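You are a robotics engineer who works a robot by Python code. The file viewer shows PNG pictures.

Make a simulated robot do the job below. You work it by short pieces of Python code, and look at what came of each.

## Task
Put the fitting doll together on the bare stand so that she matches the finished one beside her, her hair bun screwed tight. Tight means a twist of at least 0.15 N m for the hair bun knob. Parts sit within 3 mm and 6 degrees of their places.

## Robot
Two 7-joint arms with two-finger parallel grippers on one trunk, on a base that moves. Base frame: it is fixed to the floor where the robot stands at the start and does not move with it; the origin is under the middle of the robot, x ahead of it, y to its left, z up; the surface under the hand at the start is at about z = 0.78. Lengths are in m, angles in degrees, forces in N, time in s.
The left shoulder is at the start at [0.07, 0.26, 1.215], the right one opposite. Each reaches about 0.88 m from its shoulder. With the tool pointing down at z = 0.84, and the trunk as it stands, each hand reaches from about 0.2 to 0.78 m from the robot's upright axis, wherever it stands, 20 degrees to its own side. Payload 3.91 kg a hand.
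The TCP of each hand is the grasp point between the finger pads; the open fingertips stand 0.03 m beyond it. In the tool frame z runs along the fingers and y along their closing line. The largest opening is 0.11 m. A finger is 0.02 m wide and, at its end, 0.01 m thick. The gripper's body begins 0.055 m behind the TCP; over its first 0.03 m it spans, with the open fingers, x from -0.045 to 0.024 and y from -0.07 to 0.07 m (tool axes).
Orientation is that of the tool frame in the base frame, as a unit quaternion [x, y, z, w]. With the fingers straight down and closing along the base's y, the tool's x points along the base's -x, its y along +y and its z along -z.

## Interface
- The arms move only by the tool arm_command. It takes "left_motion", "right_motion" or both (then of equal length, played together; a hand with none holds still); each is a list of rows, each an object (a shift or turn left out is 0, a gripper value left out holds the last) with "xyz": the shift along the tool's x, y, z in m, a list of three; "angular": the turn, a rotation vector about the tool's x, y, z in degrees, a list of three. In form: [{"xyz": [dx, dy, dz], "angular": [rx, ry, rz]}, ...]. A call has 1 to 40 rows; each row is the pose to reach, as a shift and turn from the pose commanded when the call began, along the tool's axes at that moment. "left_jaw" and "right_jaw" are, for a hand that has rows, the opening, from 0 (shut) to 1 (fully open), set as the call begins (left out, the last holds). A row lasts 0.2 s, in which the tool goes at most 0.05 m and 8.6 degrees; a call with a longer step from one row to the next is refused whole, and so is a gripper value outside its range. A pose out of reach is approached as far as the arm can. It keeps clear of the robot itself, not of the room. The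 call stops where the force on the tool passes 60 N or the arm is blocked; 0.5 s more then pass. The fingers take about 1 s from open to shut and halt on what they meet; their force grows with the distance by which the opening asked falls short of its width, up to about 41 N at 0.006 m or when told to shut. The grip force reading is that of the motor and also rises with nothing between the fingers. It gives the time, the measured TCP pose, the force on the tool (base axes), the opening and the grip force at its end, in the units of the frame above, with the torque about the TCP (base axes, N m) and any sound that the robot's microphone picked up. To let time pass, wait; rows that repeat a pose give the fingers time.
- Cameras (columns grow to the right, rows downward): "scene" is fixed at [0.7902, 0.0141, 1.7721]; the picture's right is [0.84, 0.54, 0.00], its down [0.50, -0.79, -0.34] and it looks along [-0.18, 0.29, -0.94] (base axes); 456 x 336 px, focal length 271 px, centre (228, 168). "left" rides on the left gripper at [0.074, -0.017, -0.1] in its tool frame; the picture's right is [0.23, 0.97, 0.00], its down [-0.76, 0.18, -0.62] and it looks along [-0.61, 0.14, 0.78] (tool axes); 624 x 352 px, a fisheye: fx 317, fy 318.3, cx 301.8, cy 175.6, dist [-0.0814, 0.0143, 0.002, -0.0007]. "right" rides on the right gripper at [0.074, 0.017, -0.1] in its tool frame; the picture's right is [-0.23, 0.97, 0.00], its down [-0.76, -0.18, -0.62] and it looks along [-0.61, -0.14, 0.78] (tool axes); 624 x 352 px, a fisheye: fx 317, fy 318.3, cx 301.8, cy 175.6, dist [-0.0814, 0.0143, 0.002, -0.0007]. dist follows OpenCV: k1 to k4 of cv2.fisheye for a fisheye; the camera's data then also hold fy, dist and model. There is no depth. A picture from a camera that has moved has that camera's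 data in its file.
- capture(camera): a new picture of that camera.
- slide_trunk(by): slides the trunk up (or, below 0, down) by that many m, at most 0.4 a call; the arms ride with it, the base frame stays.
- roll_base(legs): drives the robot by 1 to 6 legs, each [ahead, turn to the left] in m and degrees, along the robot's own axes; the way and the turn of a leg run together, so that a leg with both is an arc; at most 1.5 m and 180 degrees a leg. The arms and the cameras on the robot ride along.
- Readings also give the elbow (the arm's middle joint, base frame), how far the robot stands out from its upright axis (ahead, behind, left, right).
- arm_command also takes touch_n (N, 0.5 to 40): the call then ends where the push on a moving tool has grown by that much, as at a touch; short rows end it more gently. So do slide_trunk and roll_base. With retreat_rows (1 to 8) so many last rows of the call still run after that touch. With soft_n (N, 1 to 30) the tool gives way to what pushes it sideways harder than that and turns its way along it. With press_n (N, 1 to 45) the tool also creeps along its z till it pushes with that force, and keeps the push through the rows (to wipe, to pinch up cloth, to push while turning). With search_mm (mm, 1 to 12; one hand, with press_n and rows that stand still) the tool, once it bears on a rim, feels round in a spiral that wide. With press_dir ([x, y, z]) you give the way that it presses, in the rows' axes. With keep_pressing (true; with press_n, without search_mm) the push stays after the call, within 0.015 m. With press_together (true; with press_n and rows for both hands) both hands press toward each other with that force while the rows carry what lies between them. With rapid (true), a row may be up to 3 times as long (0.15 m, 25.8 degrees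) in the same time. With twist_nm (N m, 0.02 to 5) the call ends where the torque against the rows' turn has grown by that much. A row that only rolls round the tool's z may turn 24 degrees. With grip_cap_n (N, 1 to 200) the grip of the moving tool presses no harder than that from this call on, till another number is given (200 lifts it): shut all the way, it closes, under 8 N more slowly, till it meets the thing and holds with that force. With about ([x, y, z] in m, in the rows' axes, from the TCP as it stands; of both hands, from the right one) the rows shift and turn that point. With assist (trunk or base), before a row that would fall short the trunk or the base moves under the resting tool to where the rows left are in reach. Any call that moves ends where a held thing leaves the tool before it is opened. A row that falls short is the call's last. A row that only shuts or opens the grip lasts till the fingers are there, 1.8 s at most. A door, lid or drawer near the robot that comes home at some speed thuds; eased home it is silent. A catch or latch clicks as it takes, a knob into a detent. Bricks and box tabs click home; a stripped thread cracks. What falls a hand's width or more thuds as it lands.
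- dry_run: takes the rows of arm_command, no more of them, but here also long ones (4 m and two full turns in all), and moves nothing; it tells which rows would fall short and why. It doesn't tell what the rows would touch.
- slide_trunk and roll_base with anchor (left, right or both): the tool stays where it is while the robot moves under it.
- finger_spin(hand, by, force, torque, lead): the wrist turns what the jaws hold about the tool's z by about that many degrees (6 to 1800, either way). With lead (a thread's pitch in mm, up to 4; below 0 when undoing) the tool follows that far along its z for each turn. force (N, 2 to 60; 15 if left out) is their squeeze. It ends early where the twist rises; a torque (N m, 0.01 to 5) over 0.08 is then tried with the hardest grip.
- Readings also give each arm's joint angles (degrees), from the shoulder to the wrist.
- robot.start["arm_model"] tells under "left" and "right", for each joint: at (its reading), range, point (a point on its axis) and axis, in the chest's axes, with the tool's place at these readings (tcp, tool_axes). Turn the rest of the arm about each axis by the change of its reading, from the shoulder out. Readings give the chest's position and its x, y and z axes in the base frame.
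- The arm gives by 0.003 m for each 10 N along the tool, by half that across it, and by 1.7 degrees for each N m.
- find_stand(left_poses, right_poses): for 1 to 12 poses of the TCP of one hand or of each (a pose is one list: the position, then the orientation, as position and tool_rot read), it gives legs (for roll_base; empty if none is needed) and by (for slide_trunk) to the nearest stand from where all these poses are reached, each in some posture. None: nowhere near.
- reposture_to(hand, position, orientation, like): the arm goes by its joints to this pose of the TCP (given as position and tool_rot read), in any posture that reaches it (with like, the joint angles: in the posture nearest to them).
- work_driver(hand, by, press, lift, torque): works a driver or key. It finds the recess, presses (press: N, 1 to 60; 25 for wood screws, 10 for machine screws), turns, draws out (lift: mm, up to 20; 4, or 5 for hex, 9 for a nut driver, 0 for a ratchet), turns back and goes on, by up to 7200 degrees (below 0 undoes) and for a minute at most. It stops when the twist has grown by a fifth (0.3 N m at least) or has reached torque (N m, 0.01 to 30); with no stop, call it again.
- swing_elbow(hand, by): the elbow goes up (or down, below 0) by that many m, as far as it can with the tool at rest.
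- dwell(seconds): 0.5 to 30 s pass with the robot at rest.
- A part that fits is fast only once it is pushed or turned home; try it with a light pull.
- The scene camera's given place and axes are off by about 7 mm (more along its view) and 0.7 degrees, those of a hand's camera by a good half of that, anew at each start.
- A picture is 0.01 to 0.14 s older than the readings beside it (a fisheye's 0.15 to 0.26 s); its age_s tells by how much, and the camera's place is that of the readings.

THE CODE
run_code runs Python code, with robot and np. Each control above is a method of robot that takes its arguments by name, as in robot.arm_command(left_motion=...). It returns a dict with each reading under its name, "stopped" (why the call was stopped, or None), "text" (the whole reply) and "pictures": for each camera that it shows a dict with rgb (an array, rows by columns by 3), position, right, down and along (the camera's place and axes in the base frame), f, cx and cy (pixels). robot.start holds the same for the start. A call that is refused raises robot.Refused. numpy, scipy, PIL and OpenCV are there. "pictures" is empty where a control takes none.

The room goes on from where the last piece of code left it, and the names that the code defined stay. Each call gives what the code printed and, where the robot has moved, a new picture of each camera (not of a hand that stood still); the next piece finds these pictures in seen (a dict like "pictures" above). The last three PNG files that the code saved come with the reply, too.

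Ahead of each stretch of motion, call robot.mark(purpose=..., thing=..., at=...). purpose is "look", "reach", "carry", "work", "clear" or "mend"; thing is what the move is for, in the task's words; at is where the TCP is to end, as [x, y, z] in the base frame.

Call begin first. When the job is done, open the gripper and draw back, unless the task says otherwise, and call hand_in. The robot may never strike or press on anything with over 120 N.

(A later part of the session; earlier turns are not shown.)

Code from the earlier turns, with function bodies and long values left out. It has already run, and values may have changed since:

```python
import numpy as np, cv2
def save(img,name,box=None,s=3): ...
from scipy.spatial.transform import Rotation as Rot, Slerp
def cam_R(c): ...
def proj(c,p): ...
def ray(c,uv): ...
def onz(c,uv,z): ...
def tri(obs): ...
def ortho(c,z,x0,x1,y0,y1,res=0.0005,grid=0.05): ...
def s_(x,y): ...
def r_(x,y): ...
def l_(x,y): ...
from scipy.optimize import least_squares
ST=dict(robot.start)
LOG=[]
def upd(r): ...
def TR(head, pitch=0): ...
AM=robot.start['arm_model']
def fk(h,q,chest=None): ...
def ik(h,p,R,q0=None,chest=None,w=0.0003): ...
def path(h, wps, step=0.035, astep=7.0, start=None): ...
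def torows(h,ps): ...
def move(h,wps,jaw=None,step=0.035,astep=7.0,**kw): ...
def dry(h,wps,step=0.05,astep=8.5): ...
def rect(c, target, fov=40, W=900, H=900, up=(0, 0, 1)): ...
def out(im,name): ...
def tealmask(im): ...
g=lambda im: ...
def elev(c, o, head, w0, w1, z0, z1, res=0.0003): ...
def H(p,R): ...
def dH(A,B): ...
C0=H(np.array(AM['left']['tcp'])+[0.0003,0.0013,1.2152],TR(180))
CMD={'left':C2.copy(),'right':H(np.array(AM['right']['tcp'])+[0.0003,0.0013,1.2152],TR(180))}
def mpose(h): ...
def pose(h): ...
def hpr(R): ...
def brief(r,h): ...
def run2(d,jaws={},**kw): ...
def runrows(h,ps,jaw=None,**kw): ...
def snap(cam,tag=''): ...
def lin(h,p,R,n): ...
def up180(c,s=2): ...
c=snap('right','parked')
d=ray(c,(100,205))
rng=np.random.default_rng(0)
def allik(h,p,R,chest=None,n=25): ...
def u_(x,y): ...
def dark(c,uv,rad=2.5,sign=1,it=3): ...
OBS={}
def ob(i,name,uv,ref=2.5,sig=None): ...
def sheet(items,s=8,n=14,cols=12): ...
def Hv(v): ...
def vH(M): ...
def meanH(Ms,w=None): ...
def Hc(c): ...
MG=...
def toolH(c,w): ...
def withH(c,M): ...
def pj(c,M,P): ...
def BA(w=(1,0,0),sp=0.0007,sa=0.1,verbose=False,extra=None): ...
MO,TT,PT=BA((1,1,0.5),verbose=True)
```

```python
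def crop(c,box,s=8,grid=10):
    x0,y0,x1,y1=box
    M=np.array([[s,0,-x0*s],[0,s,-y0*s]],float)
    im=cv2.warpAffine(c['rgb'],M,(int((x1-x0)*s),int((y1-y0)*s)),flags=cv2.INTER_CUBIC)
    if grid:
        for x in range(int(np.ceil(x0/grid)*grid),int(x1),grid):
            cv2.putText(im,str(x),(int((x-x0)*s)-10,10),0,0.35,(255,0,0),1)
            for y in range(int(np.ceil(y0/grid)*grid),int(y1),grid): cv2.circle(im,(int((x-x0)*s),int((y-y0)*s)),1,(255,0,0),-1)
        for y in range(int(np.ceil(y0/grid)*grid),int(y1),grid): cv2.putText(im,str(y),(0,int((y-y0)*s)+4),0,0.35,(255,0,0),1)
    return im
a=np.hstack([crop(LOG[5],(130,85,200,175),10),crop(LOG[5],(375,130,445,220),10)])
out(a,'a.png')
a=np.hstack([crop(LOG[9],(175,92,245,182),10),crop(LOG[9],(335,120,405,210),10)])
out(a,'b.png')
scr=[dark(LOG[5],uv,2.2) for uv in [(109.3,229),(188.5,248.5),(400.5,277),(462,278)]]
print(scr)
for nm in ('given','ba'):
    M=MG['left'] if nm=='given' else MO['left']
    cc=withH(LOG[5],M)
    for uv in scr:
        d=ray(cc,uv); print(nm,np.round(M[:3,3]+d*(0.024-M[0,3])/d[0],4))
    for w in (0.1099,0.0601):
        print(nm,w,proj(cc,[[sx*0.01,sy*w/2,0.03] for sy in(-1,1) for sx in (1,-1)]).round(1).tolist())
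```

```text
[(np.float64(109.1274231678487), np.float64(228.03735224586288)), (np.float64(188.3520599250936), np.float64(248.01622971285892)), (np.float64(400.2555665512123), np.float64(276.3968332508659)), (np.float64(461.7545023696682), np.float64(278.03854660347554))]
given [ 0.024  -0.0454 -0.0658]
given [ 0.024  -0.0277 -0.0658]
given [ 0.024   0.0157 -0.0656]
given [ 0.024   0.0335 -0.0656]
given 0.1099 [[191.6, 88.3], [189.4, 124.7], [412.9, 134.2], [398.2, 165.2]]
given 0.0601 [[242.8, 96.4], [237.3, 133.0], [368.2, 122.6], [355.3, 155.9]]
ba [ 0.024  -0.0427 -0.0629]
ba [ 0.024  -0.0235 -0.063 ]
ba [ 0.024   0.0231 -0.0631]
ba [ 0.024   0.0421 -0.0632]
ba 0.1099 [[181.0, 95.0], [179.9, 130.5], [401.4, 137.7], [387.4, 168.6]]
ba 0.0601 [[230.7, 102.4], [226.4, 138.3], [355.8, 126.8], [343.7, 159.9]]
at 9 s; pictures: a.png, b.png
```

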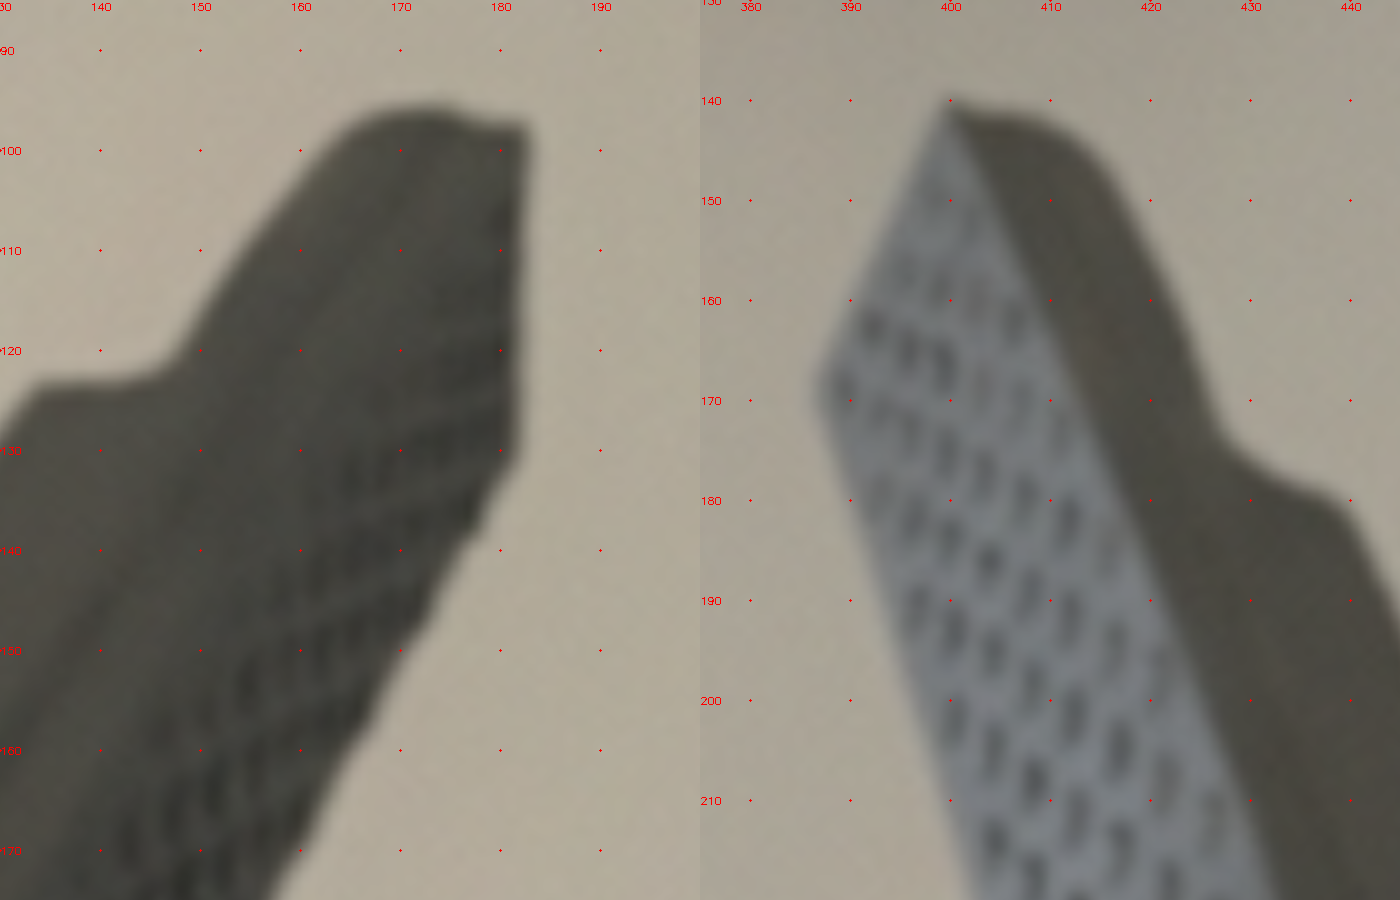

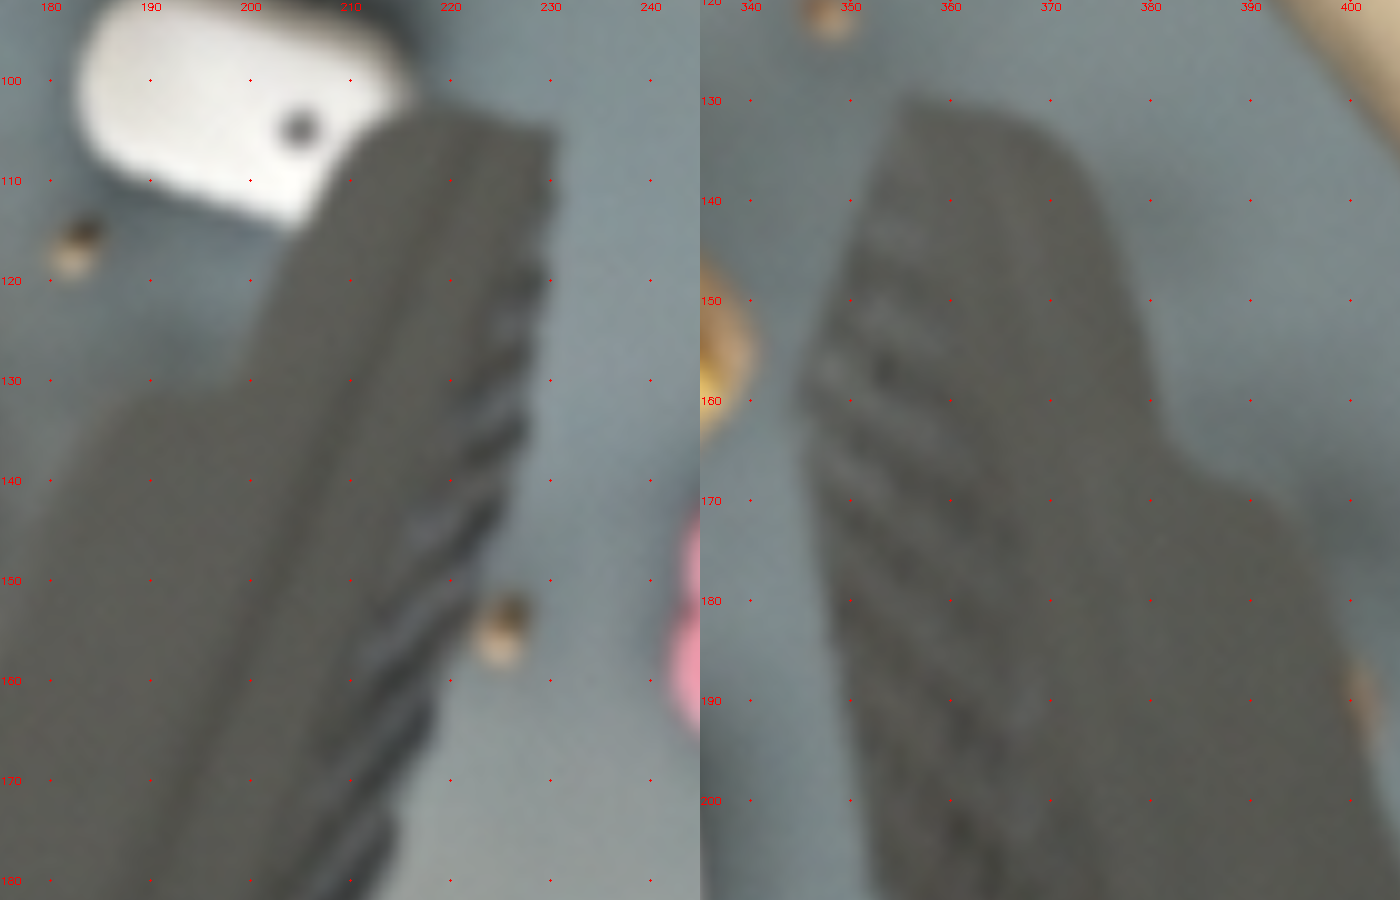

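```python
FT=[(0.1099,-1,1,(183.0,97.2)),(0.1099,-1,-1,(181.8,130.7)),(0.1099,1,1,(399.7,139.3)),(0.1099,1,-1,(386.0,168.5)),(0.0601,-1,1,(230.8,104.6)),(0.0601,1,1,(355.2,129.2)),(0.0601,1,-1,(344.2,160))]
def extraF(mo,Tt,X):
    M=mo['left']; c=LOG[5]; cc=withH(c,M); r=[]
    # nuisance: half width, tip z, gap offset (linearised solve)
    def res(a): return np.r_[np.concatenate([(pj(c,M,[sx*(0.0095+a[0]*0.001),sy*(w/2+a[2]*0.0003),0.03+a[1]*0.0007])[0]-uv)/0.5 for w,sy,sx,uv in FT]),a]
    r0=res(np.zeros(3)); J=np.array([res(e)-r0 for e in np.eye(3)]).T; a=-np.linalg.lstsq(J,r0,rcond=None)[0]; extraF.a=a
    r.append(r0+J@a)
    Q=np.array([M[:3,3]+d*(0.024-M[0,3])/d[0] for d in [M[:3,:3]@x for x in SCR]])
    r.append(np.array([Q[0,1]+Q[3,1],Q[1,1]+Q[2,1]])/0.0004); r.append(np.array([Q[0,2]-Q[3,2],Q[1,2]-Q[2,2]])/0.0003)
    return np.concatenate(r)
SCR=[ray(withH(LOG[5],np.eye(4)),uv) for uv in scr]
MO,TT,PT=BA((0.5,1,0.3),verbose=True,extra=extraF); print(extraF.a, np.round(extraF(MO,TT,PT),1))
def CC(i):
    c=LOG[i]; T=TT[i] if i in TT else toolH(c,(0.5,1,0.3))
    return withH(c,T@MO[c['cam']])
out(ortho(CC(8),0.796,0.30,0.70,-0.02,0.42,0.0004,0.02),'a.png')
out(ortho(CC(2),0.796,0.30,0.70,-0.02,0.42,0.0004,0.02),'b.png')
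out(np.hstack([ortho(CC(1),0.793,0.32,0.50,0.47,0.66,0.0003,0.02),ortho(CC(7),0.793,0.32,0.50,0.47,0.66,0.0003,0.02)]),'c.png')
```

```text
w (0.5, 1, 0.3) sp 0.0007 cost 24.4 n 79 mountL [  78.7  -12.2 -102.8] [ 0.   -0.09  0.2 ] sd [0.3 0.7 1. ]
 pic 1 dpose [0.2 0.1 0. ] [-0.03  0.04  0.03] rms 0.13 []
 pic 2 dpose [ 0.   0.1 -0.1] [-0.02  0.    0.  ] rms 0.30 []
 pic 7 dpose [ 0.  -0.2  0.1] [ 0.   -0.03 -0.03] rms 0.12 []
 pic 8 dpose [-0.1  0.2  0.1] [ 0.01 -0.    0.02] rms 0.19 []
 pic 9 dpose [-0.1  0.  -0.1] [-0.01 -0.01 -0.01] rms 0.13 []
  thighL [0.4126 0.3187 0.8298] [0.9 0.7 1.6]
  shinL [0.3493 0.3054 0.8277] [0.8 0.7 1.6]
  shoeA [0.3787 0.2192 0.8003] [1.  1.1 1.9]
  flower [0.4574 0.2323 0.7942] [1.1 1.  1.9]
  head [0.3859 0.1304 0.8228] [1.  1.8 2.1]
  kneeL [0.5952 0.3837 0.8005] [1.8 0.9 2.2]
  rodP [0.4062 0.5774 0.9194] [2.2 1.  4.3]
  rodM [0.413  0.5541 0.9225] [2.  0.7 3.6]
  baseP [0.4027 0.5773 0.801 ] [2.5 1.2 7.7]
  baseM [0.4119 0.5545 0.7964] [2.5 0.9 7.2]
  corner1 [0.6167 0.4025 0.7843] [2.  1.  2.4]
  neck [0.5226 0.333  0.8082] [1.4 0.8 2.3]
  chest [0.493  0.2745 0.8279] [1.1 0.9 1.8]
  shoeB [0.5495 0.2612 0.7999] [1.4 1.  2. ]
  hipbase [0.5791 0.3236 0.8162] [2.1 1.1 2.9]
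  waist [0.5832 0.1038 0.7992] [2.  1.7 2.8]
  armA [0.6222 0.1395 0.8917] [2.1 1.7 2.4]
  kneeR [0.6492 0.0438 0.7967] [2.8 2.3 3.4]
[0.10944233 0.24314384 1.11985998] [-0.6  0.  -0.5 -0.3  0.1  0.6  1.   0.3  1.2  0.1 -0.4 -0.6 -1.3 -0.1
  0.1  0.2  1.1 -0.2 -0.1  0.2  0.1]
at 9 s; pictures: a.png, b.png, c.png
```

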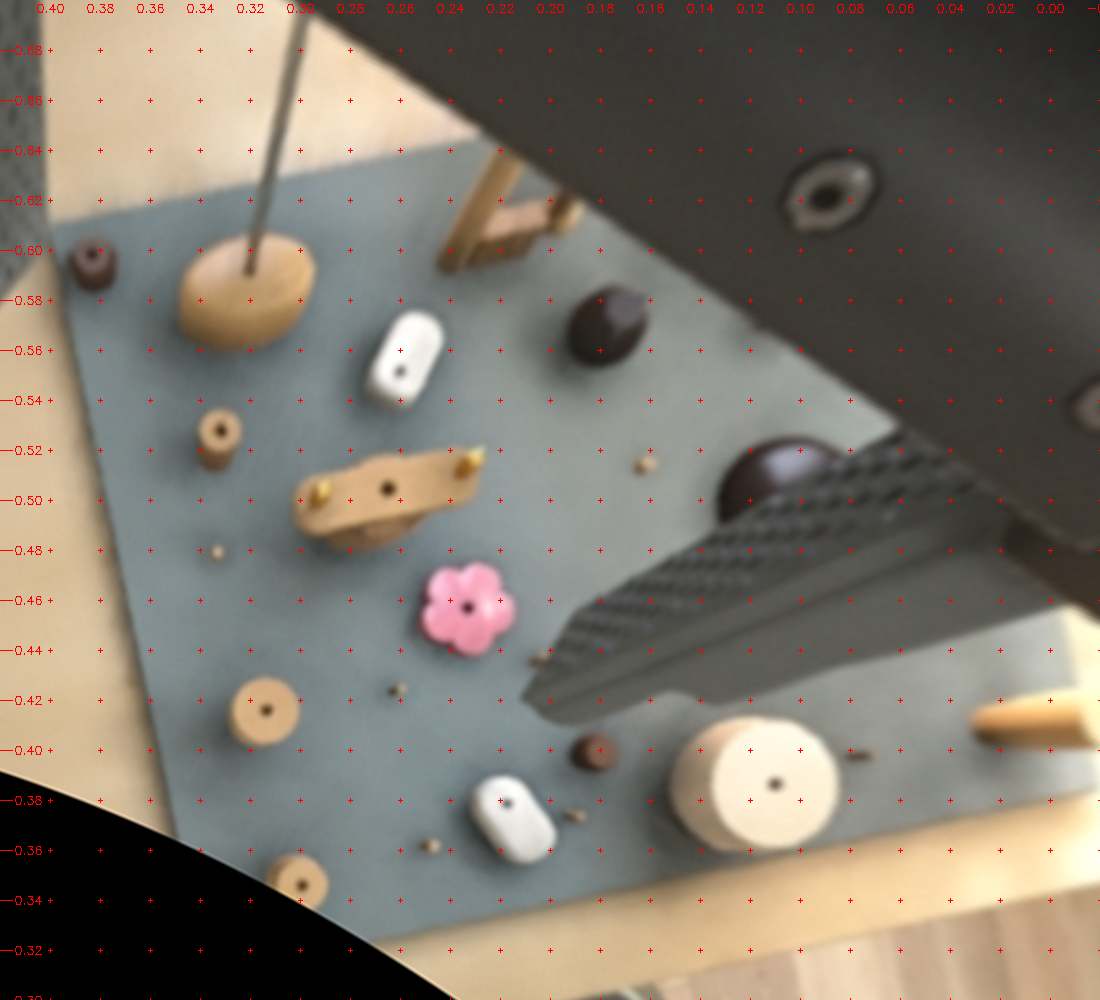

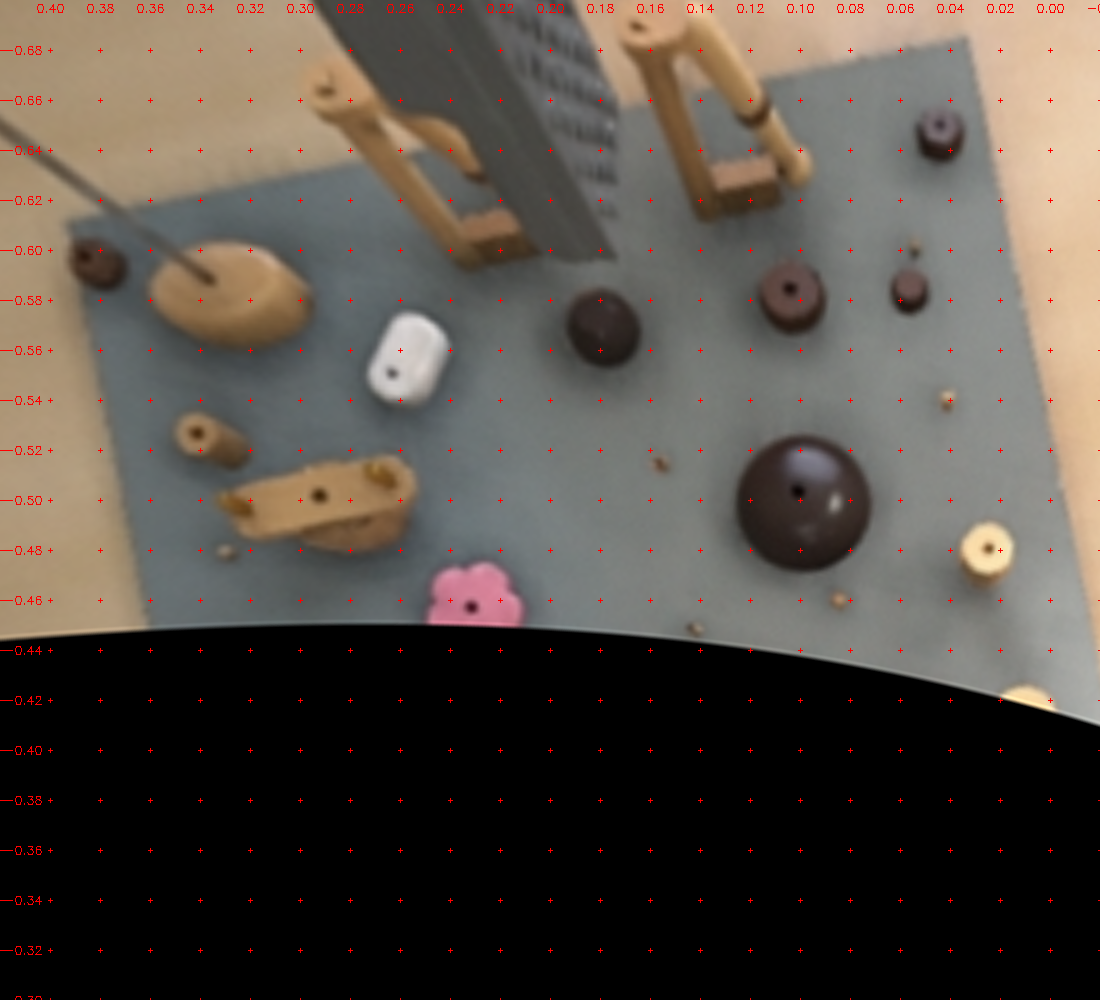

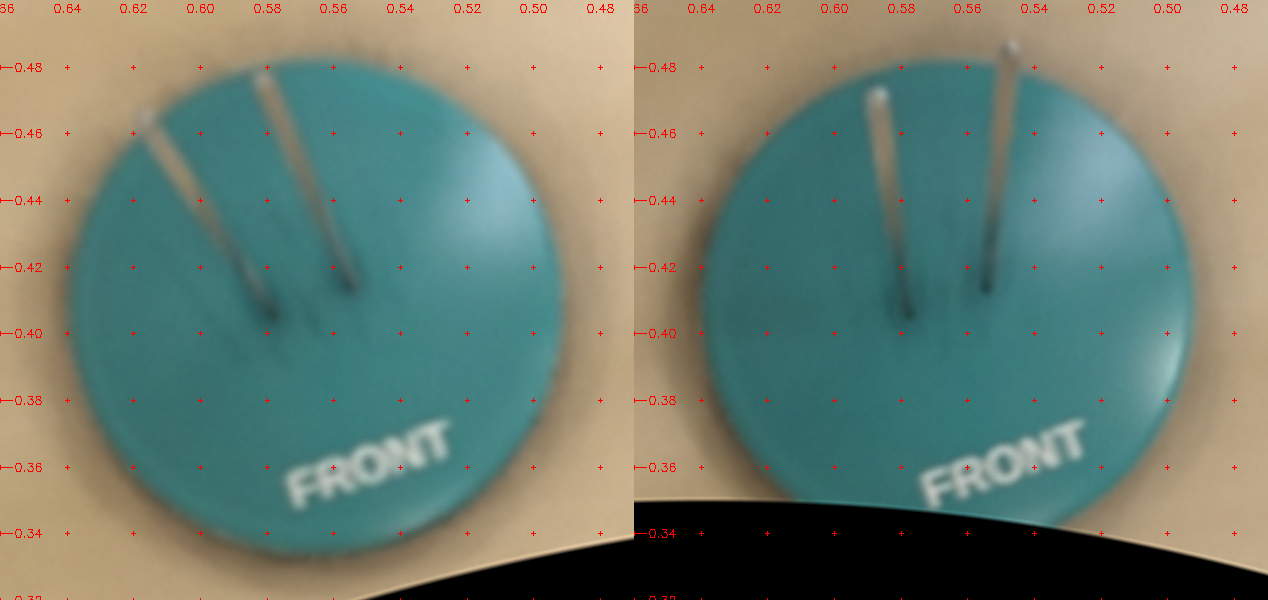

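```python
def rodr(a,t):
    K=np.array([[0,-a[2],a[1]],[a[2],0,-a[0]],[-a[1],a[0],0]]); t=np.asarray(t)[...,None,None]
    return np.eye(3)+np.sin(t)*K+(1-np.cos(t))*(K@K)
def fkv(h,Q):
    m=AM[h]; n=len(Q); R=np.tile(np.eye(3),(n,1,1)); t=np.zeros((n,3)); ps=[]; ax=[]
    for i in range(7):
        a=np.array(m['axis'][i]);a=a/np.linalg.norm(a); p=np.array(m['point'][i])
        ps.append(R@p+t); ax.append(R@a)
        Ri=rodr(a,np.radians(Q[:,i]-m['at'][i]))
        t=t+np.einsum('nij,nj->ni',R,p-Ri@p); R=R@Ri
    return R@np.array(m['tcp'])+t,R@np.array(m['tool_axes']).T,np.stack(ps,1),np.stack(ax,1)
def ikv(h,Pp,RR,Q,it=60,null=0.0):
    rg=np.array(AM[h]['range']); Q=Q.copy(); 
    for k in range(it):
        p,R,ps,ax=fkv(h,Q)
        e=np.c_[Pp-p,0.3*Rot.from_matrix(RR@R.transpose(0,2,1)).as_rotvec()]
        J=np.concatenate([np.cross(ax,p[:,None]-ps),0.3*ax],2).transpose(0,2,1)
        Ji=J.transpose(0,2,1)@np.linalg.inv(J@J.transpose(0,2,1)+1e-4*np.eye(6))
        dq=np.degrees(np.einsum('nij,nj->ni',Ji,e))
        if null and k<it-8:
            gq=np.exp(np.clip(-(Q-rg[:,0])/12,-20,3))-np.exp(np.clip(-(rg[:,1]-Q)/12,-20,3)); gq=null*gq/(np.abs(gq).sum(1,keepdims=True)+1e-3)
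            dq+=gq-np.einsum('nij,nj->ni',Ji@J,gq)
        dq*=np.minimum(1,20/(np.abs(dq).max(1,keepdims=True)+1e-9)); Q=Q+dq
    p,R,ps,ax=fkv(h,Q)
    err=np.linalg.norm(np.c_[Pp-p,0.3*Rot.from_matrix(RR@R.transpose(0,2,1)).as_rotvec()],axis=1)
    return Q,err,np.minimum(Q-rg[:,0],rg[:,1]-Q).min(1),ps[:,3]
def tcp(tip,R): return np.array(tip,float)-0.03*R[:,2]
POSES=[('shoeB',(0.556,0.258,0.79),45,25),('Ptop',(0.405,0.577,0.95),-92,25),('Pbot',(0.405,0.577,0.80),-92,25),
('shoeA',(0.373,0.215,0.79),123,25),('Mtop',(0.413,0.554,0.95),108,25),('Mbot',(0.413,0.554,0.80),108,25),
('shinL',(0.349,0.305,0.81),108,0),('shinR',(0.48,0.025,0.81),108,0),('thighR',(0.415,0.01,0.81),108,0),('kneeR',(0.649,0.044,0.79),108,0),('kneeL',(0.595,0.384,0.79),108,0),
('leg',(0.41,0.565,0.99),108,0),('hips',(0.579,0.324,0.80),-77,45),('hipsP',(0.41,0.565,0.94),-72,45),('arm',(0.62,0.13,0.88),103,15),('armP',(0.41,0.565,1.02),-72,15),('armM',(0.41,0.565,1.02),108,15),('head',(0.386,0.13,0.80),108,0),('bun',(0.41,0.565,1.13),108,0),('bun2',(0.41,0.565,1.13),0,0)]
def survey(h,bx,by,bh,cz,seed,poses=POSES,null=6):
    Rb=Rot.from_euler('z',bh,degrees=True).as_matrix()
    RR=np.array([Rb.T@TR(hd,pt) for n,p,hd,pt in poses]); Pp=np.array([Rb.T@(tcp(p,TR(hd,pt))-[bx,by,cz]) for n,p,hd,pt in poses])
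    Q,err,mg,el=ikv(h,Pp,RR,np.tile(np.array(seed,float),(len(poses),1)),null=null)
    Q[:,6]=(Q[:,6]+180)%360-180
    rg=np.array(AM[h]['range']); mg=np.minimum(Q-rg[:,0],rg[:,1]-Q)[:,:6].min(1)
    return Q,np.where(err<0.002,mg,-99),el@Rb.T+[bx,by,cz]
print([p[0] for p in POSES])
for seed in ([40,20,-10,80,0,-70,0],[100,40,-135,90,-40,20,0]):
  for cz in (1.215,1.32,1.42):
    for bx,bh in ((0,0),(-0.1,0),(0,-20),(-0.1,-20)):
        Q,mg,el=survey('left',bx*np.cos(np.radians(bh)),bx*np.sin(np.radians(bh)),bh,cz,seed)
        print(seed[2],cz,bx,bh,np.round(mg).astype(int).tolist())
```

```text
['shoeB', 'Ptop', 'Pbot', 'shoeA', 'Mtop', 'Mbot', 'shinL', 'shinR', 'thighR', 'kneeR', 'kneeL', 'leg', 'hips', 'hipsP', 'arm', 'armP', 'armM', 'head', 'bun', 'bun2']
-10 1.215 0 0 [6, -38, -17, -29, -28, -6, -19, -8, -12, 9, 1, -37, -7, -39, -10, -42, -38, -15, -51, -60]
-10 1.215 -0.1 0 [17, -25, -5, -21, -20, 0, -16, 3, -4, -99, 25, -26, 18, -25, -99, -30, -27, -9, -37, -43]
-10 1.215 0 -20 [2, -42, -21, -31, -28, -4, -18, -15, -17, 1, -6, -40, -18, -45, -22, -47, -40, -17, -55, -65]
-10 1.215 -0.1 -20 [7, -36, -16, -28, -27, -5, -19, -7, -11, 22, 3, -35, -6, -37, -8, -41, -36, -15, -49, -57]
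-10 1.32 0 0 [25, -24, 1, -10, -13, 12, 2, 10, 6, 6, 23, -22, 11, -25, 6, -30, -24, 5, -41, -32]
-10 1.32 -0.1 0 [36, -12, 19, -3, -6, 19, 3, 10, 9, -99, -99, -13, -99, -11, -99, -18, -15, 8, -29, -31]
-10 1.32 0 -20 [22, -28, -4, -11, -11, 14, 5, 4, 3, 19, 12, -24, -2, -31, -7, -34, -24, 5, -45, -53]
-10 1.32 -0.1 -20 [26, -22, 2, -9, -12, 12, 2, 10, 7, -99, 25, -21, 14, -24, 8, -28, -22, 5, -39, -47]
-10 1.42 0 0 [42, -8, 25, 8, 3, 32, 18, 15, 16, -99, 29, -7, -99, -9, 15, -15, -8, 22, -28, -18]
-10 1.42 -0.1 0 [28, 6, -99, 17, 9, 38, 23, 8, 13, -99, -99, 1, -99, 12, -99, -5, -1, 22, -18, -18]
-10 1.42 0 -20 [41, -12, 21, 7, 5, 33, 7, 21, 21, 28, 37, -8, 22, -14, 10, -19, -8, 21, -31, -40]
-10 1.42 -0.1 -20 [47, -7, 22, 9, 4, 33, 17, 24, 21, -99, 22, -5, -99, -7, 24, -14, -7, 22, -26, -34]
-135 1.215 0 0 [16, 3, 8, 15, 0, 9, 11, 22, 20, 7, 23, -1, 41, 17, 11, -3, -3, 23, -9, -9]
-135 1.215 -0.1 0 [19, -5, 3, 13, 3, 11, 22, 17, 19, -99, -7, 6, 29, 14, -99, 8, 2, 24, -3, -3]
-135 1.215 0 -20 [12, -11, 37, 14, -32, 4, -2, 23, 21, 23, 21, 12, 54, 31, 13, 1, -40, 6, -66, -67]
-135 1.215 -0.1 -20 [16, -18, 18, 14, -13, 7, 13, 23, 24, 4, 22, -25, 47, 41, 9, -28, -28, 22, -36, -30]
-135 1.32 0 0 [20, 7, 10, 14, 6, 17, 25, 22, 20, -40, 27, 9, 36, 25, 8, 10, 3, 23, -4, -4]
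-135 1.32 -0.1 0 [25, 2, 7, 12, 9, 17, 26, 13, 18, -99, -99, 14, -99, 20, -99, 18, 8, 25, 4, 4]
-135 1.32 0 -20 [19, 22, 29, 15, -7, 24, 16, 25, 23, 26, 32, 27, 49, 24, 16, 26, -6, 23, -7, -22]
-135 1.32 -0.1 -20 [22, 12, 21, 16, 0, 20, 28, 25, 25, -99, 30, 1, 43, 43, 3, 3, -14, 26, -33, -34]
-135 1.42 0 0 [33, 9, 13, 14, 13, 25, 33, 19, 21, -99, 6, 21, -99, 28, -34, 26, 12, 27, 5, 5]
-135 1.42 -0.1 0 [-19, 5, -99, 13, 14, 6, 32, -25, 12, -99, -99, 22, -99, 26, -99, 25, 14, 28, 11, 11]
-135 1.42 0 -20 [32, 26, 34, 19, 16, 35, 34, 29, 27, 19, 40, 38, 44, -33, 18, 38, 13, 31, 24, 19]
-135 1.42 -0.1 -20 [34, 19, 21, 18, 14, 30, 39, 29, 28, -99, 3, 25, -99, 52, -33, 28, 8, 31, -9, -11]
at 9 s; pictures: none, as the robot has not moved
```

```python
cs=snap('scene','hand')
# calibrate the scene camera on the fitted points
so={'flower':(358,678),'chest':(422,640),'shoeB':(478,703),'kneeL':(612,612),'waist':(393,901),'corner1':(650,612),'hipbase':(553,655),'head':(192,722),'thighL':(368,543),'rodM':(533,255),'rodP':(542,233),'armA':(456,855),'shinL':(291,517),'neck':(497,608),'kneeR':(422,1021),'shoeA':(263,637)}
S0=Hc(LOG[0])
def fS(x):
    c=withH(LOG[0],S0@Hv(x*np.r_[[0.007]*3,[0.012]*3]))
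    return np.r_[x,np.concatenate([(proj(c,PT[k])[0]-s_(*v))/0.5 for k,v in so.items()])]
s=least_squares(fS,np.zeros(6),loss='soft_l1'); SH=S0@Hv(s.x*np.r_[[0.007]*3,[0.012]*3]); print(s.x.round(2),(s.fun[6:]*0.5).round(1))
def SC(c): return withH(c,SH)
def drawtool(c,T,box,s):
    im=crop(c,box,s,0)
    def P(p): 
        uv=proj(c,T[:3,:3]@np.array(p)+T[:3,3])[0]; return (int((uv[0]-box[0])*s),int((uv[1]-box[1])*s))
    for z in(-0.055,-0.085):
        q=[(-0.045,-0.07,z),(0.024,-0.07,z),(0.024,0.07,z),(-0.045,0.07,z)]
        for i in range(4): cv2.line(im,P(q[i]),P(q[(i+1)%4]),(0,255,0),1)
    cv2.circle(im,P((0.076,-0.014,-0.1)),3,(255,0,0),-1); cv2.line(im,P((0.076,-0.014,-0.1)),P((0.126,-0.014,-0.1)),(255,0,0),1); cv2.circle(im,P((0,0,0)),3,(255,255,0),-1)
    return im
out(drawtool(SC(cs),CMD['left'],(110,50,210,150),10),'a.png')
out(drawtool(SC(LOG[0]),C0,(140,0,240,100),10),'b.png')
out(drawtool(SC(LOG[0]),LOG[2]['cmd'],(50,125,150,225),10),'c.png')
M=MO['left']; cc=withH(LOG[5],M)
for uv in [u_(300,190),u_(1060,303),u_(268,92),u_(1113,197),u_(282,72),u_(1110,170)]:
    d=ray(cc,uv); print(np.round(M[:3,3]+d*(0.024-M[0,3])/d[0],4))
for uv in [(166,96),(147,122),(133,124),(102,168),(82,187)]:
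    d=ray(cc,uv); print('finger',np.round(M[:3,3]+d*(0.01-M[0,3])/d[0],4))
```

```text
pic 11 scene hand
[ 0.37  0.99 -0.96 -0.1   1.23 -0.19] [-0.1 -0.3 -0.   0.  -0.3  0.3  0.  -0.4  0.2 -0.1 -0.6  0.3  0.  -0.5
  0.1  0.1  0.2 -0.  -0.1 -0.2 -0.1 -0.2 -0.   0.8  0.4  0.1  0.4  0.4
 -0.1  0.2  0.1 -0.3]
[ 0.024   0.0522 -0.0558]
[ 0.024  -0.0527 -0.0567]
[ 0.024   0.0516 -0.0732]
[ 0.024  -0.0521 -0.0738]
[ 0.024   0.0476 -0.076 ]
[ 0.024  -0.0501 -0.0769]
finger [ 0.01   -0.0637  0.0283]
finger [ 0.01   -0.0628  0.0029]
finger [ 0.01   -0.0683 -0.0002]
finger [ 0.01   -0.0675 -0.03  ]
finger [ 0.01   -0.0704 -0.041 ]
at 9 s; pictures: a.png, b.png, c.png
```

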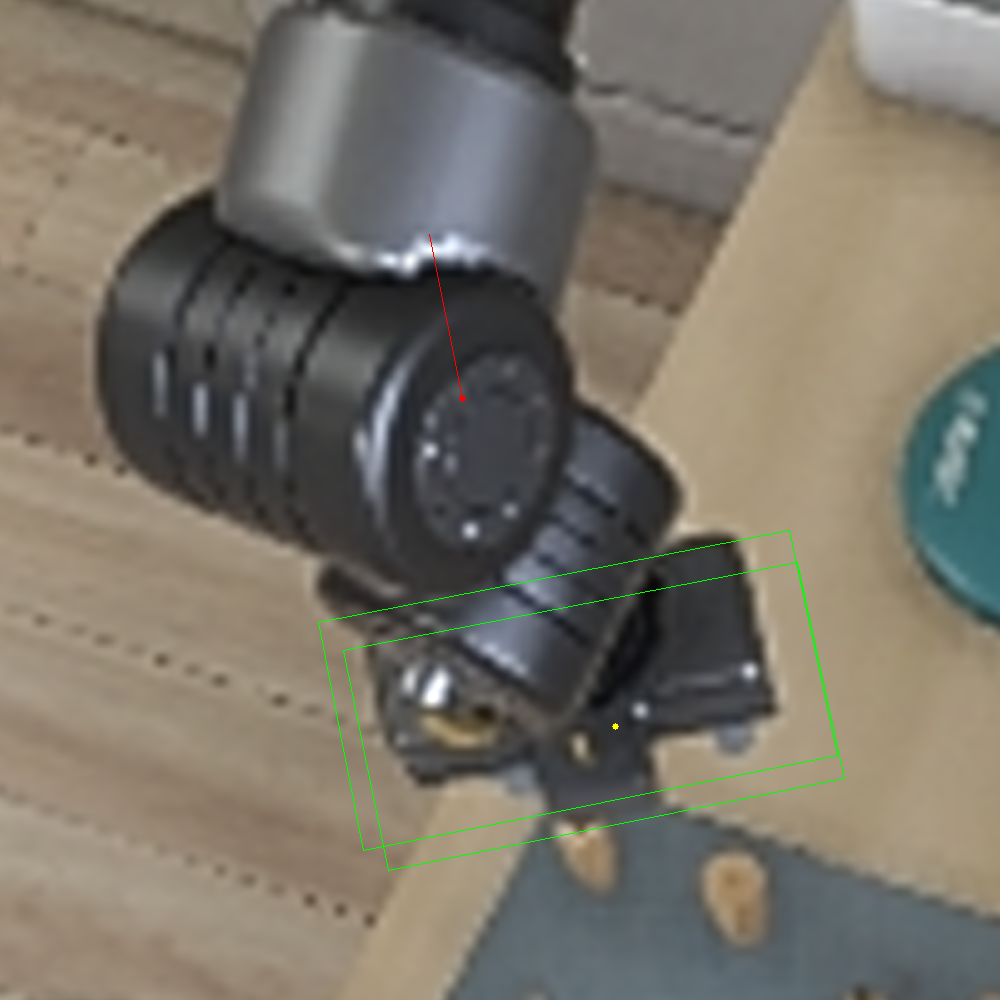

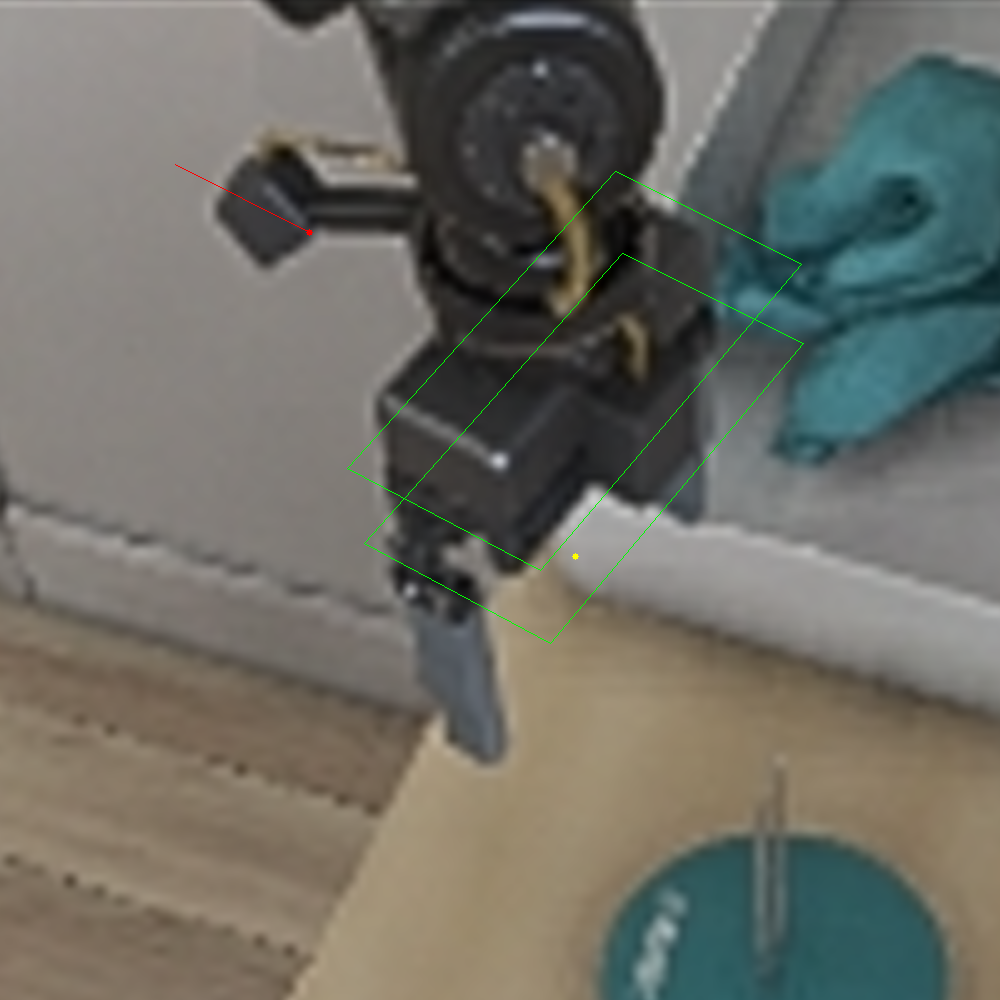

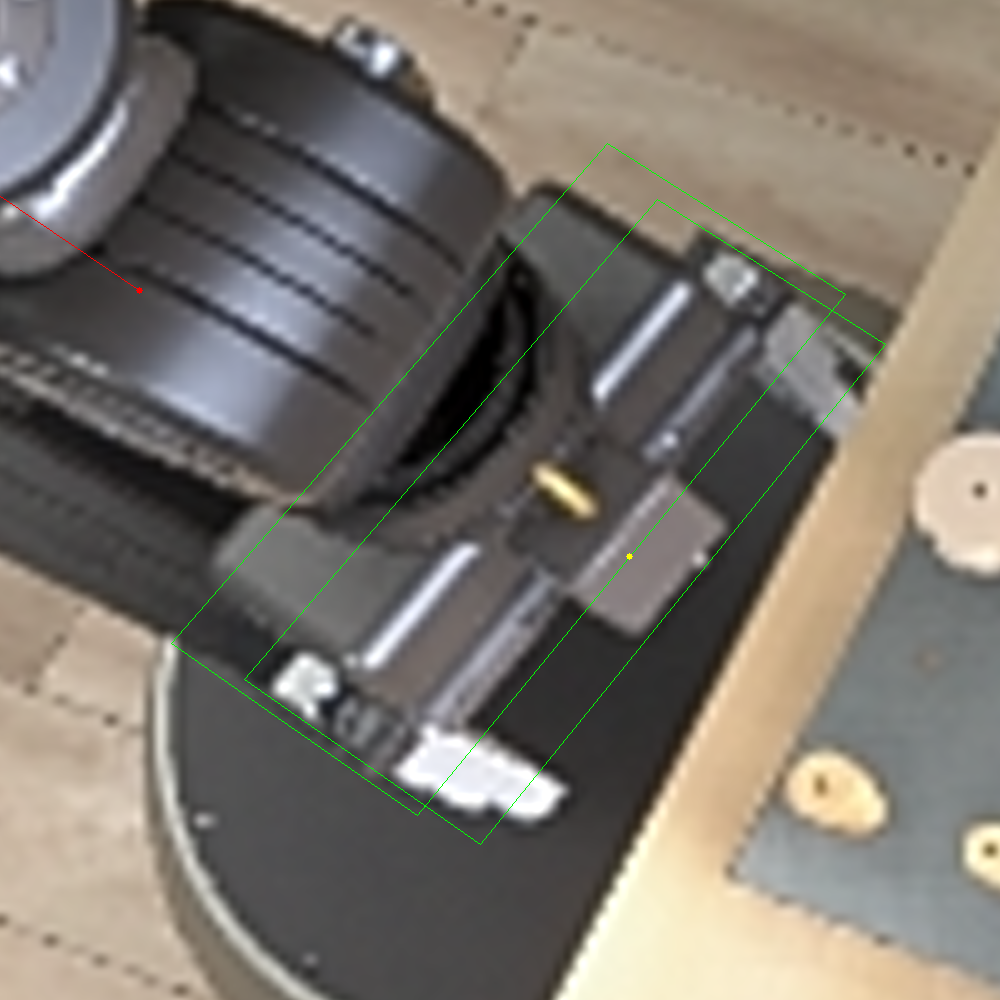

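```python
def handboxes(w):
    B=[]
    for s in(-1,1):
        for (hx,a,b,z0,z1) in[(0.0105,0,0.0095,0,0.031),(0.011,0,0.014,-0.042,0),(0.018,-0.002,0.016,-0.055,-0.042)]:
            ys=sorted([s*(w/2+a),s*(w/2+b)]); B.append(('finger',(-hx,ys[0],z0),(hx,ys[1],z1)))
    B+=[('body',(-0.024,-0.053,-0.105),(0.024,0.053,-0.055)),('bump',(-0.046,-0.017,-0.098),(-0.024,0.017,-0.055)),('wrist',(-0.04,-0.04,-0.15),(0.04,0.04,-0.105)),('wrist2',(-0.06,-0.06,-0.24),(0.06,0.06,-0.15)),
        ('cam',(0.070,-0.035,-0.135),(0.108,0.003,-0.093)),('brk',(0.03,-0.025,-0.125),(0.08,0.005,-0.105))]
    return B
def cyl(x,y,r,z0,z1,r2=None,hd=0):
    r2=r if r2 is None else r2; t=np.linspace(0,2*np.pi,max(8,int(2*np.pi*r/0.002)),endpoint=False); c,s=np.cos(np.radians(hd)),np.sin(np.radians(hd))
    ring=lambda k:np.c_[x+k*(r*np.cos(t)*c-r2*np.sin(t)*s),y+k*(r*np.cos(t)*s+r2*np.sin(t)*c)]
    o=[np.c_[ring(1),np.full(len(t),z)] for z in np.linspace(z0,z1,max(2,int((z1-z0)/0.003)))]+[np.c_[ring(k),np.full(len(t),z1)] for k in(0.3,0.65)]
    return np.vstack(o)
def seg(a,b,r):
    a,b=np.array(a),np.array(b); n=int(np.linalg.norm(b-a)/0.003)+2; d=rng.normal(size=(40,3)); d/=np.linalg.norm(d,axis=1)[:,None]
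    return (np.linspace(a,b,n)[:,None]+r*d).reshape(-1,3)
def U(hd): return np.array([np.cos(np.radians(hd)),np.sin(np.radians(hd)),0])
ZT=0.784
def armpts(p,hd):
    p=np.array(p); u=U(hd); Z=np.array([0,0,1])
    return np.vstack([cyl(p[0],p[1],0.008,p[2]-0.008,p[2]),seg(p-0.004*Z,p+0.018*u-0.004*Z,0.006),seg(p+0.018*u-0.005*Z,p+0.038*u-0.088*Z,0.007)])
def postpts(p,hd): return np.vstack([cyl(p[0],p[1],0.006,ZT,p[2]-0.008),seg(np.r_[p[:2],ZT+0.012],np.r_[p[:2],ZT+0.012]+0.028*U(hd),0.008)])
pB=onz(CC(2),OBS[(2,'armB')][0],0.8917); pA=PT['armA']; print('armB',pB,'hair',onz(CC(2),OBS[(2,'hair')][0],0.803),'shinR',onz(CC(2),OBS[(2,'shinR')][0],0.828),'thighR',onz(SC(LOG[0]),s_(114,872),0.83),'hiptip',onz(CC(2),OBS[(2,'hiptip')][0],0.97))
ENV={'thighL':cyl(.4126,.3187,.0115,ZT,.83),'shinL':cyl(.3493,.3054,.01,ZT,.828),'shoeA':cyl(.3735,.2155,.018,ZT,.80,.0115,35),'flower':cyl(.4574,.2323,.019,ZT,.794),'head':cyl(.3859,.1304,.026,ZT,.823),
'kneeL':cyl(.5952,.3837,.0095,ZT,.80),'neck':cyl(.5226,.333,.0075,ZT,.808),'shoeB':cyl(.556,.258,.018,ZT,.80,.0115,-25),
'chest':np.vstack([cyl(.493,.2745,.021,ZT,.824,.016,103),seg((.4871,.30,.825),(.4989,.249,.825),.008),cyl(.4871,.30,.002,.828,.846),cyl(.4989,.249,.002,.828,.846)]),
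'hips':np.vstack([cyl(.5791,.3236,.026,ZT,.816,.018,103),cyl(.5791,.3236,.0025,.816,.985)]),'waist':cyl(.5832,.1038,.013,ZT,.799),'kneeR':cyl(.6492,.0438,.0095,ZT,.799),
'armA':armpts(pA,-77),'postA':postpts(pA,-77),'armB':armpts(pB,-77),'postB':postpts(pB,-77),'bun':cyl(.567,.18,.0145,ZT,.81),'hair':cyl(.50,.10,.028,ZT,.803),'cap1':cyl(.398,.183,.0075,ZT,.797),'cap2':cyl(.583,.056,.0075,ZT,.797),
'shinR':cyl(.471,.025,.01,ZT,.828),'thighR':cyl(.41,.012,.0115,ZT,.83),
'pegs':np.vstack([cyl(x,y,.002,ZT,.798) for x,y in[(.3615,.247),(.374,.19),(.424,.261),(.436,.204),(.479,.333),(.514,.161),(.397,.076),(.46,.085),(.449,.142),(.541,.041),(.60,.054)]]),
'rodP':cyl(.4055,.5774,.0018,.792,.922),'rodM':cyl(.4128,.5542,.0018,.792,.922),
'doll':np.vstack([cyl(.672,.652,.03,.79,1.12),seg((.672-.04,.652+.055,.92),(.672-.02,.652+.03,1.01),.008),seg((.672+.04,.652-.055,.92),(.672+.02,.652-.03,1.01),.008)])}
def clear(ps,w,skip=(),n=3,env=None):
    env=ENV if env is None else env; res={}
    B=handboxes(w); lo=np.array([b[1] for b in B]); hi=np.array([b[2] for b in B])
    for k,Pts in env.items():
        if k in skip: continue
        best=(9,'')
        for p,R in ps:
            if np.linalg.norm(Pts.mean(0)[:2]-p[:2])>0.3: continue
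            q=(Pts-p)@R; d=np.maximum(lo[:,None]-q,q-hi[:,None]); dd=(np.linalg.norm(np.maximum(d,0),axis=2)+np.minimum(d.max(2),0)).min(1)
            j=dd.argmin()
            if dd[j]<best[0]: best=(dd[j],B[j][0])
        res[k]=best
    return [(k,v[1],round(float(v[0])*1000,1)) for k,v in sorted(res.items(),key=lambda kv:kv[1][0])[:n]]
def vcol(tip,R,h=0.2,st=0.01): return [(tcp(np.array(tip)+[0,0,z],R),R) for z in np.arange(0,h,st)]
for hd in (35,45,55,65):
    print('B',hd,clear(vcol((.556,.258,.790),TR(hd,25)),0.046,('shoeB',)))
for hd in (125,-55): print('A',hd,clear(vcol((.3735,.2155,.790),TR(hd,25)),0.046,('shoeA',)))
for a in(20,25,30):
    print('place',a,clear(vcol(np.array((.4055,.5774,.798))+0.007*U(198),TR(-85,a)),0.04))
for cz in (1.38,1.42):
    for bh in(-10,-15,-20):
        Q,mg,el=survey('left',0,0,bh,cz,[100,40,-135,90,-40,20,0]); print(cz,bh,np.round(mg).astype(int).tolist())
```

```text
armB [0.60242037 0.23747947 0.8917    ] hair [0.50147381 0.10013531 0.803     ] shinR [0.47349472 0.02639716 0.828     ] thighR [0.41181508 0.01153139 0.83      ] hiptip [0.58164055 0.32157127 0.97      ]
B 35 [('chest', 'finger', 2.5), ('hips', 'cam', 9.6), ('armB', 'finger', 11.7)]
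B 45 [('chest', 'finger', 1.6), ('armB', 'finger', 9.1), ('postB', 'finger', 9.6)]
B 55 [('chest', 'finger', 3.0), ('armB', 'body', 8.8), ('postB', 'finger', 9.7)]
B 65 [('armB', 'body', 2.2), ('chest', 'finger', 6.5), ('postB', 'finger', 8.4)]
A 125 [('pegs', 'finger', 8.3), ('head', 'finger', 21.2), ('cap1', 'finger', 24.7)]
A -55 [('pegs', 'finger', 12.4), ('shinL', 'bump', 21.1), ('cap1', 'finger', 30.1)]
place 20 [('rodP', 'body', 3.2), ('rodM', 'finger', 12.6), ('doll', 'wrist2', 178.7)]
place 25 [('rodP', 'body', 10.8), ('rodM', 'finger', 12.9), ('doll', 'wrist2', 178.1)]
place 30 [('rodP', 'finger', 11.4), ('rodM', 'finger', 13.2), ('doll', 'wrist2', 177.8)]
1.38 -10 [25, 13, 17, 16, 8, 25, 31, 25, 24, -13, 33, 15, 39, 44, 15, 15, 0, 26, -19, -20]
1.38 -15 [25, 23, 22, 17, 7, 28, 28, 26, 25, 19, 35, 21, 42, -14, 16, 22, -3, 27, -13, -17]
1.38 -20 [26, 35, 30, 17, 8, 32, 26, 27, 25, 29, 37, 32, 46, -9, 17, 33, 6, 28, 19, 10]
1.42 -10 [31, 13, 20, 17, 13, 29, 38, 27, 25, -99, 37, 23, 34, 42, 16, 26, 8, 29, -10, -11]
1.42 -15 [31, 20, 25, 18, 14, 32, 36, 28, 26, -15, 38, 30, 40, -51, 17, 31, 7, 30, 0, -4]
1.42 -20 [32, 26, 34, 19, 16, 35, 34, 29, 27, 19, 40, 38, 44, -33, 18, 38, 13, 31, 24, 19]
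at 9 s; pictures: none, as the robot has not moved
```

```python
def recmd():
    for h in('left','right'): CMD[h]=H(*mpose(h))
robot.mark(purpose='reach',thing='first shoe',at=[0.545,0.24,1.07])
r=upd(robot.slide_trunk(by=0.2)); recmd(); brief(r,'left')
r=upd(robot.roll_base(legs=[[0,-20]])); recmd(); brief(r,'left'); print(ST['robot x, y, heading'],ST['chest position'],ST['chest axes'])
c=snap('left','after turn')
def chestH(): 
    return H(np.array(ST['chest position']),np.array(ST['chest axes']).T)
def best(h,p,R,seed=(100,40,-135,90,-40,20,0),null=6):
    Ch=np.linalg.inv(chestH())@H(p,R)
    Q,err,mg,el=ikv(h,Ch[None,:3,3],Ch[None,:3,:3],np.array([seed],float),null=null); Q[:,6]=(Q[:,6]+180)%360-180
    return Q[0].round(1),err[0].round(4),(chestH()@np.r_[el[0],1])[:3].round(3)
p,R,_,_=fkv('left',np.array([ST['left_joint angles']])); print('fk check',(chestH()@np.r_[p[0],1])[:3],mpose('left')[0])
Rg=TR(58,23)
print(best('left',np.array([0.545,0.24,1.07]),Rg),best('left',tcp((.556,.258,.79),Rg),Rg))
out(up180(c),'a.png')
```

```text
left t 12.6 stop None p [0.4153, 0.2884, 1.1973] d_mm [0.0, 0.0, 0.0] hpr 135.1 15.6 1.0 F [1.0, -0.4, 0.1] T [0.0, -0.02, 0.0] w 0.0601 gf 0.0 q [-66.3, 146.7, 63.3, 122.4, -81.5, 19.1, 128.2]
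left t 14.6 stop None p [0.4879, 0.1286, 1.1988] d_mm [0.0, 0.0, 0.0] hpr 115.0 15.6 0.8 F [-0.1, -0.6, -0.3] T [0.03, 0.01, -0.02] w 0.0601 gf 0.0 q [-66.2, 146.7, 63.3, 122.4, -81.4, 19.2, 128.2]
[0.0015, 0.0012, -20.1] [-0.0008, -0.0017, 1.4136] [[0.9394, -0.3429, -0.0002], [0.3429, 0.9394, 0.001], [-0.0002, -0.001, 1.0]]
pic 12 left after turn
fk check [0.48794259 0.12656735 1.19910503] [0.4879 0.1286 1.1988]
(array([ 102.5,   41.3, -134.7,  119.9,  -74.5,  -19.3,   65.2]), np.float64(0.0), array([0.512, 0.335, 1.458])) (array([  54.6,   39.3, -105.9,   78.1,  -57.7,  -39.3,   29.1]), np.float64(0.0), array([0.462, 0.336, 1.227]))
at 15 s; pictures: scene, right, left, a.png
```

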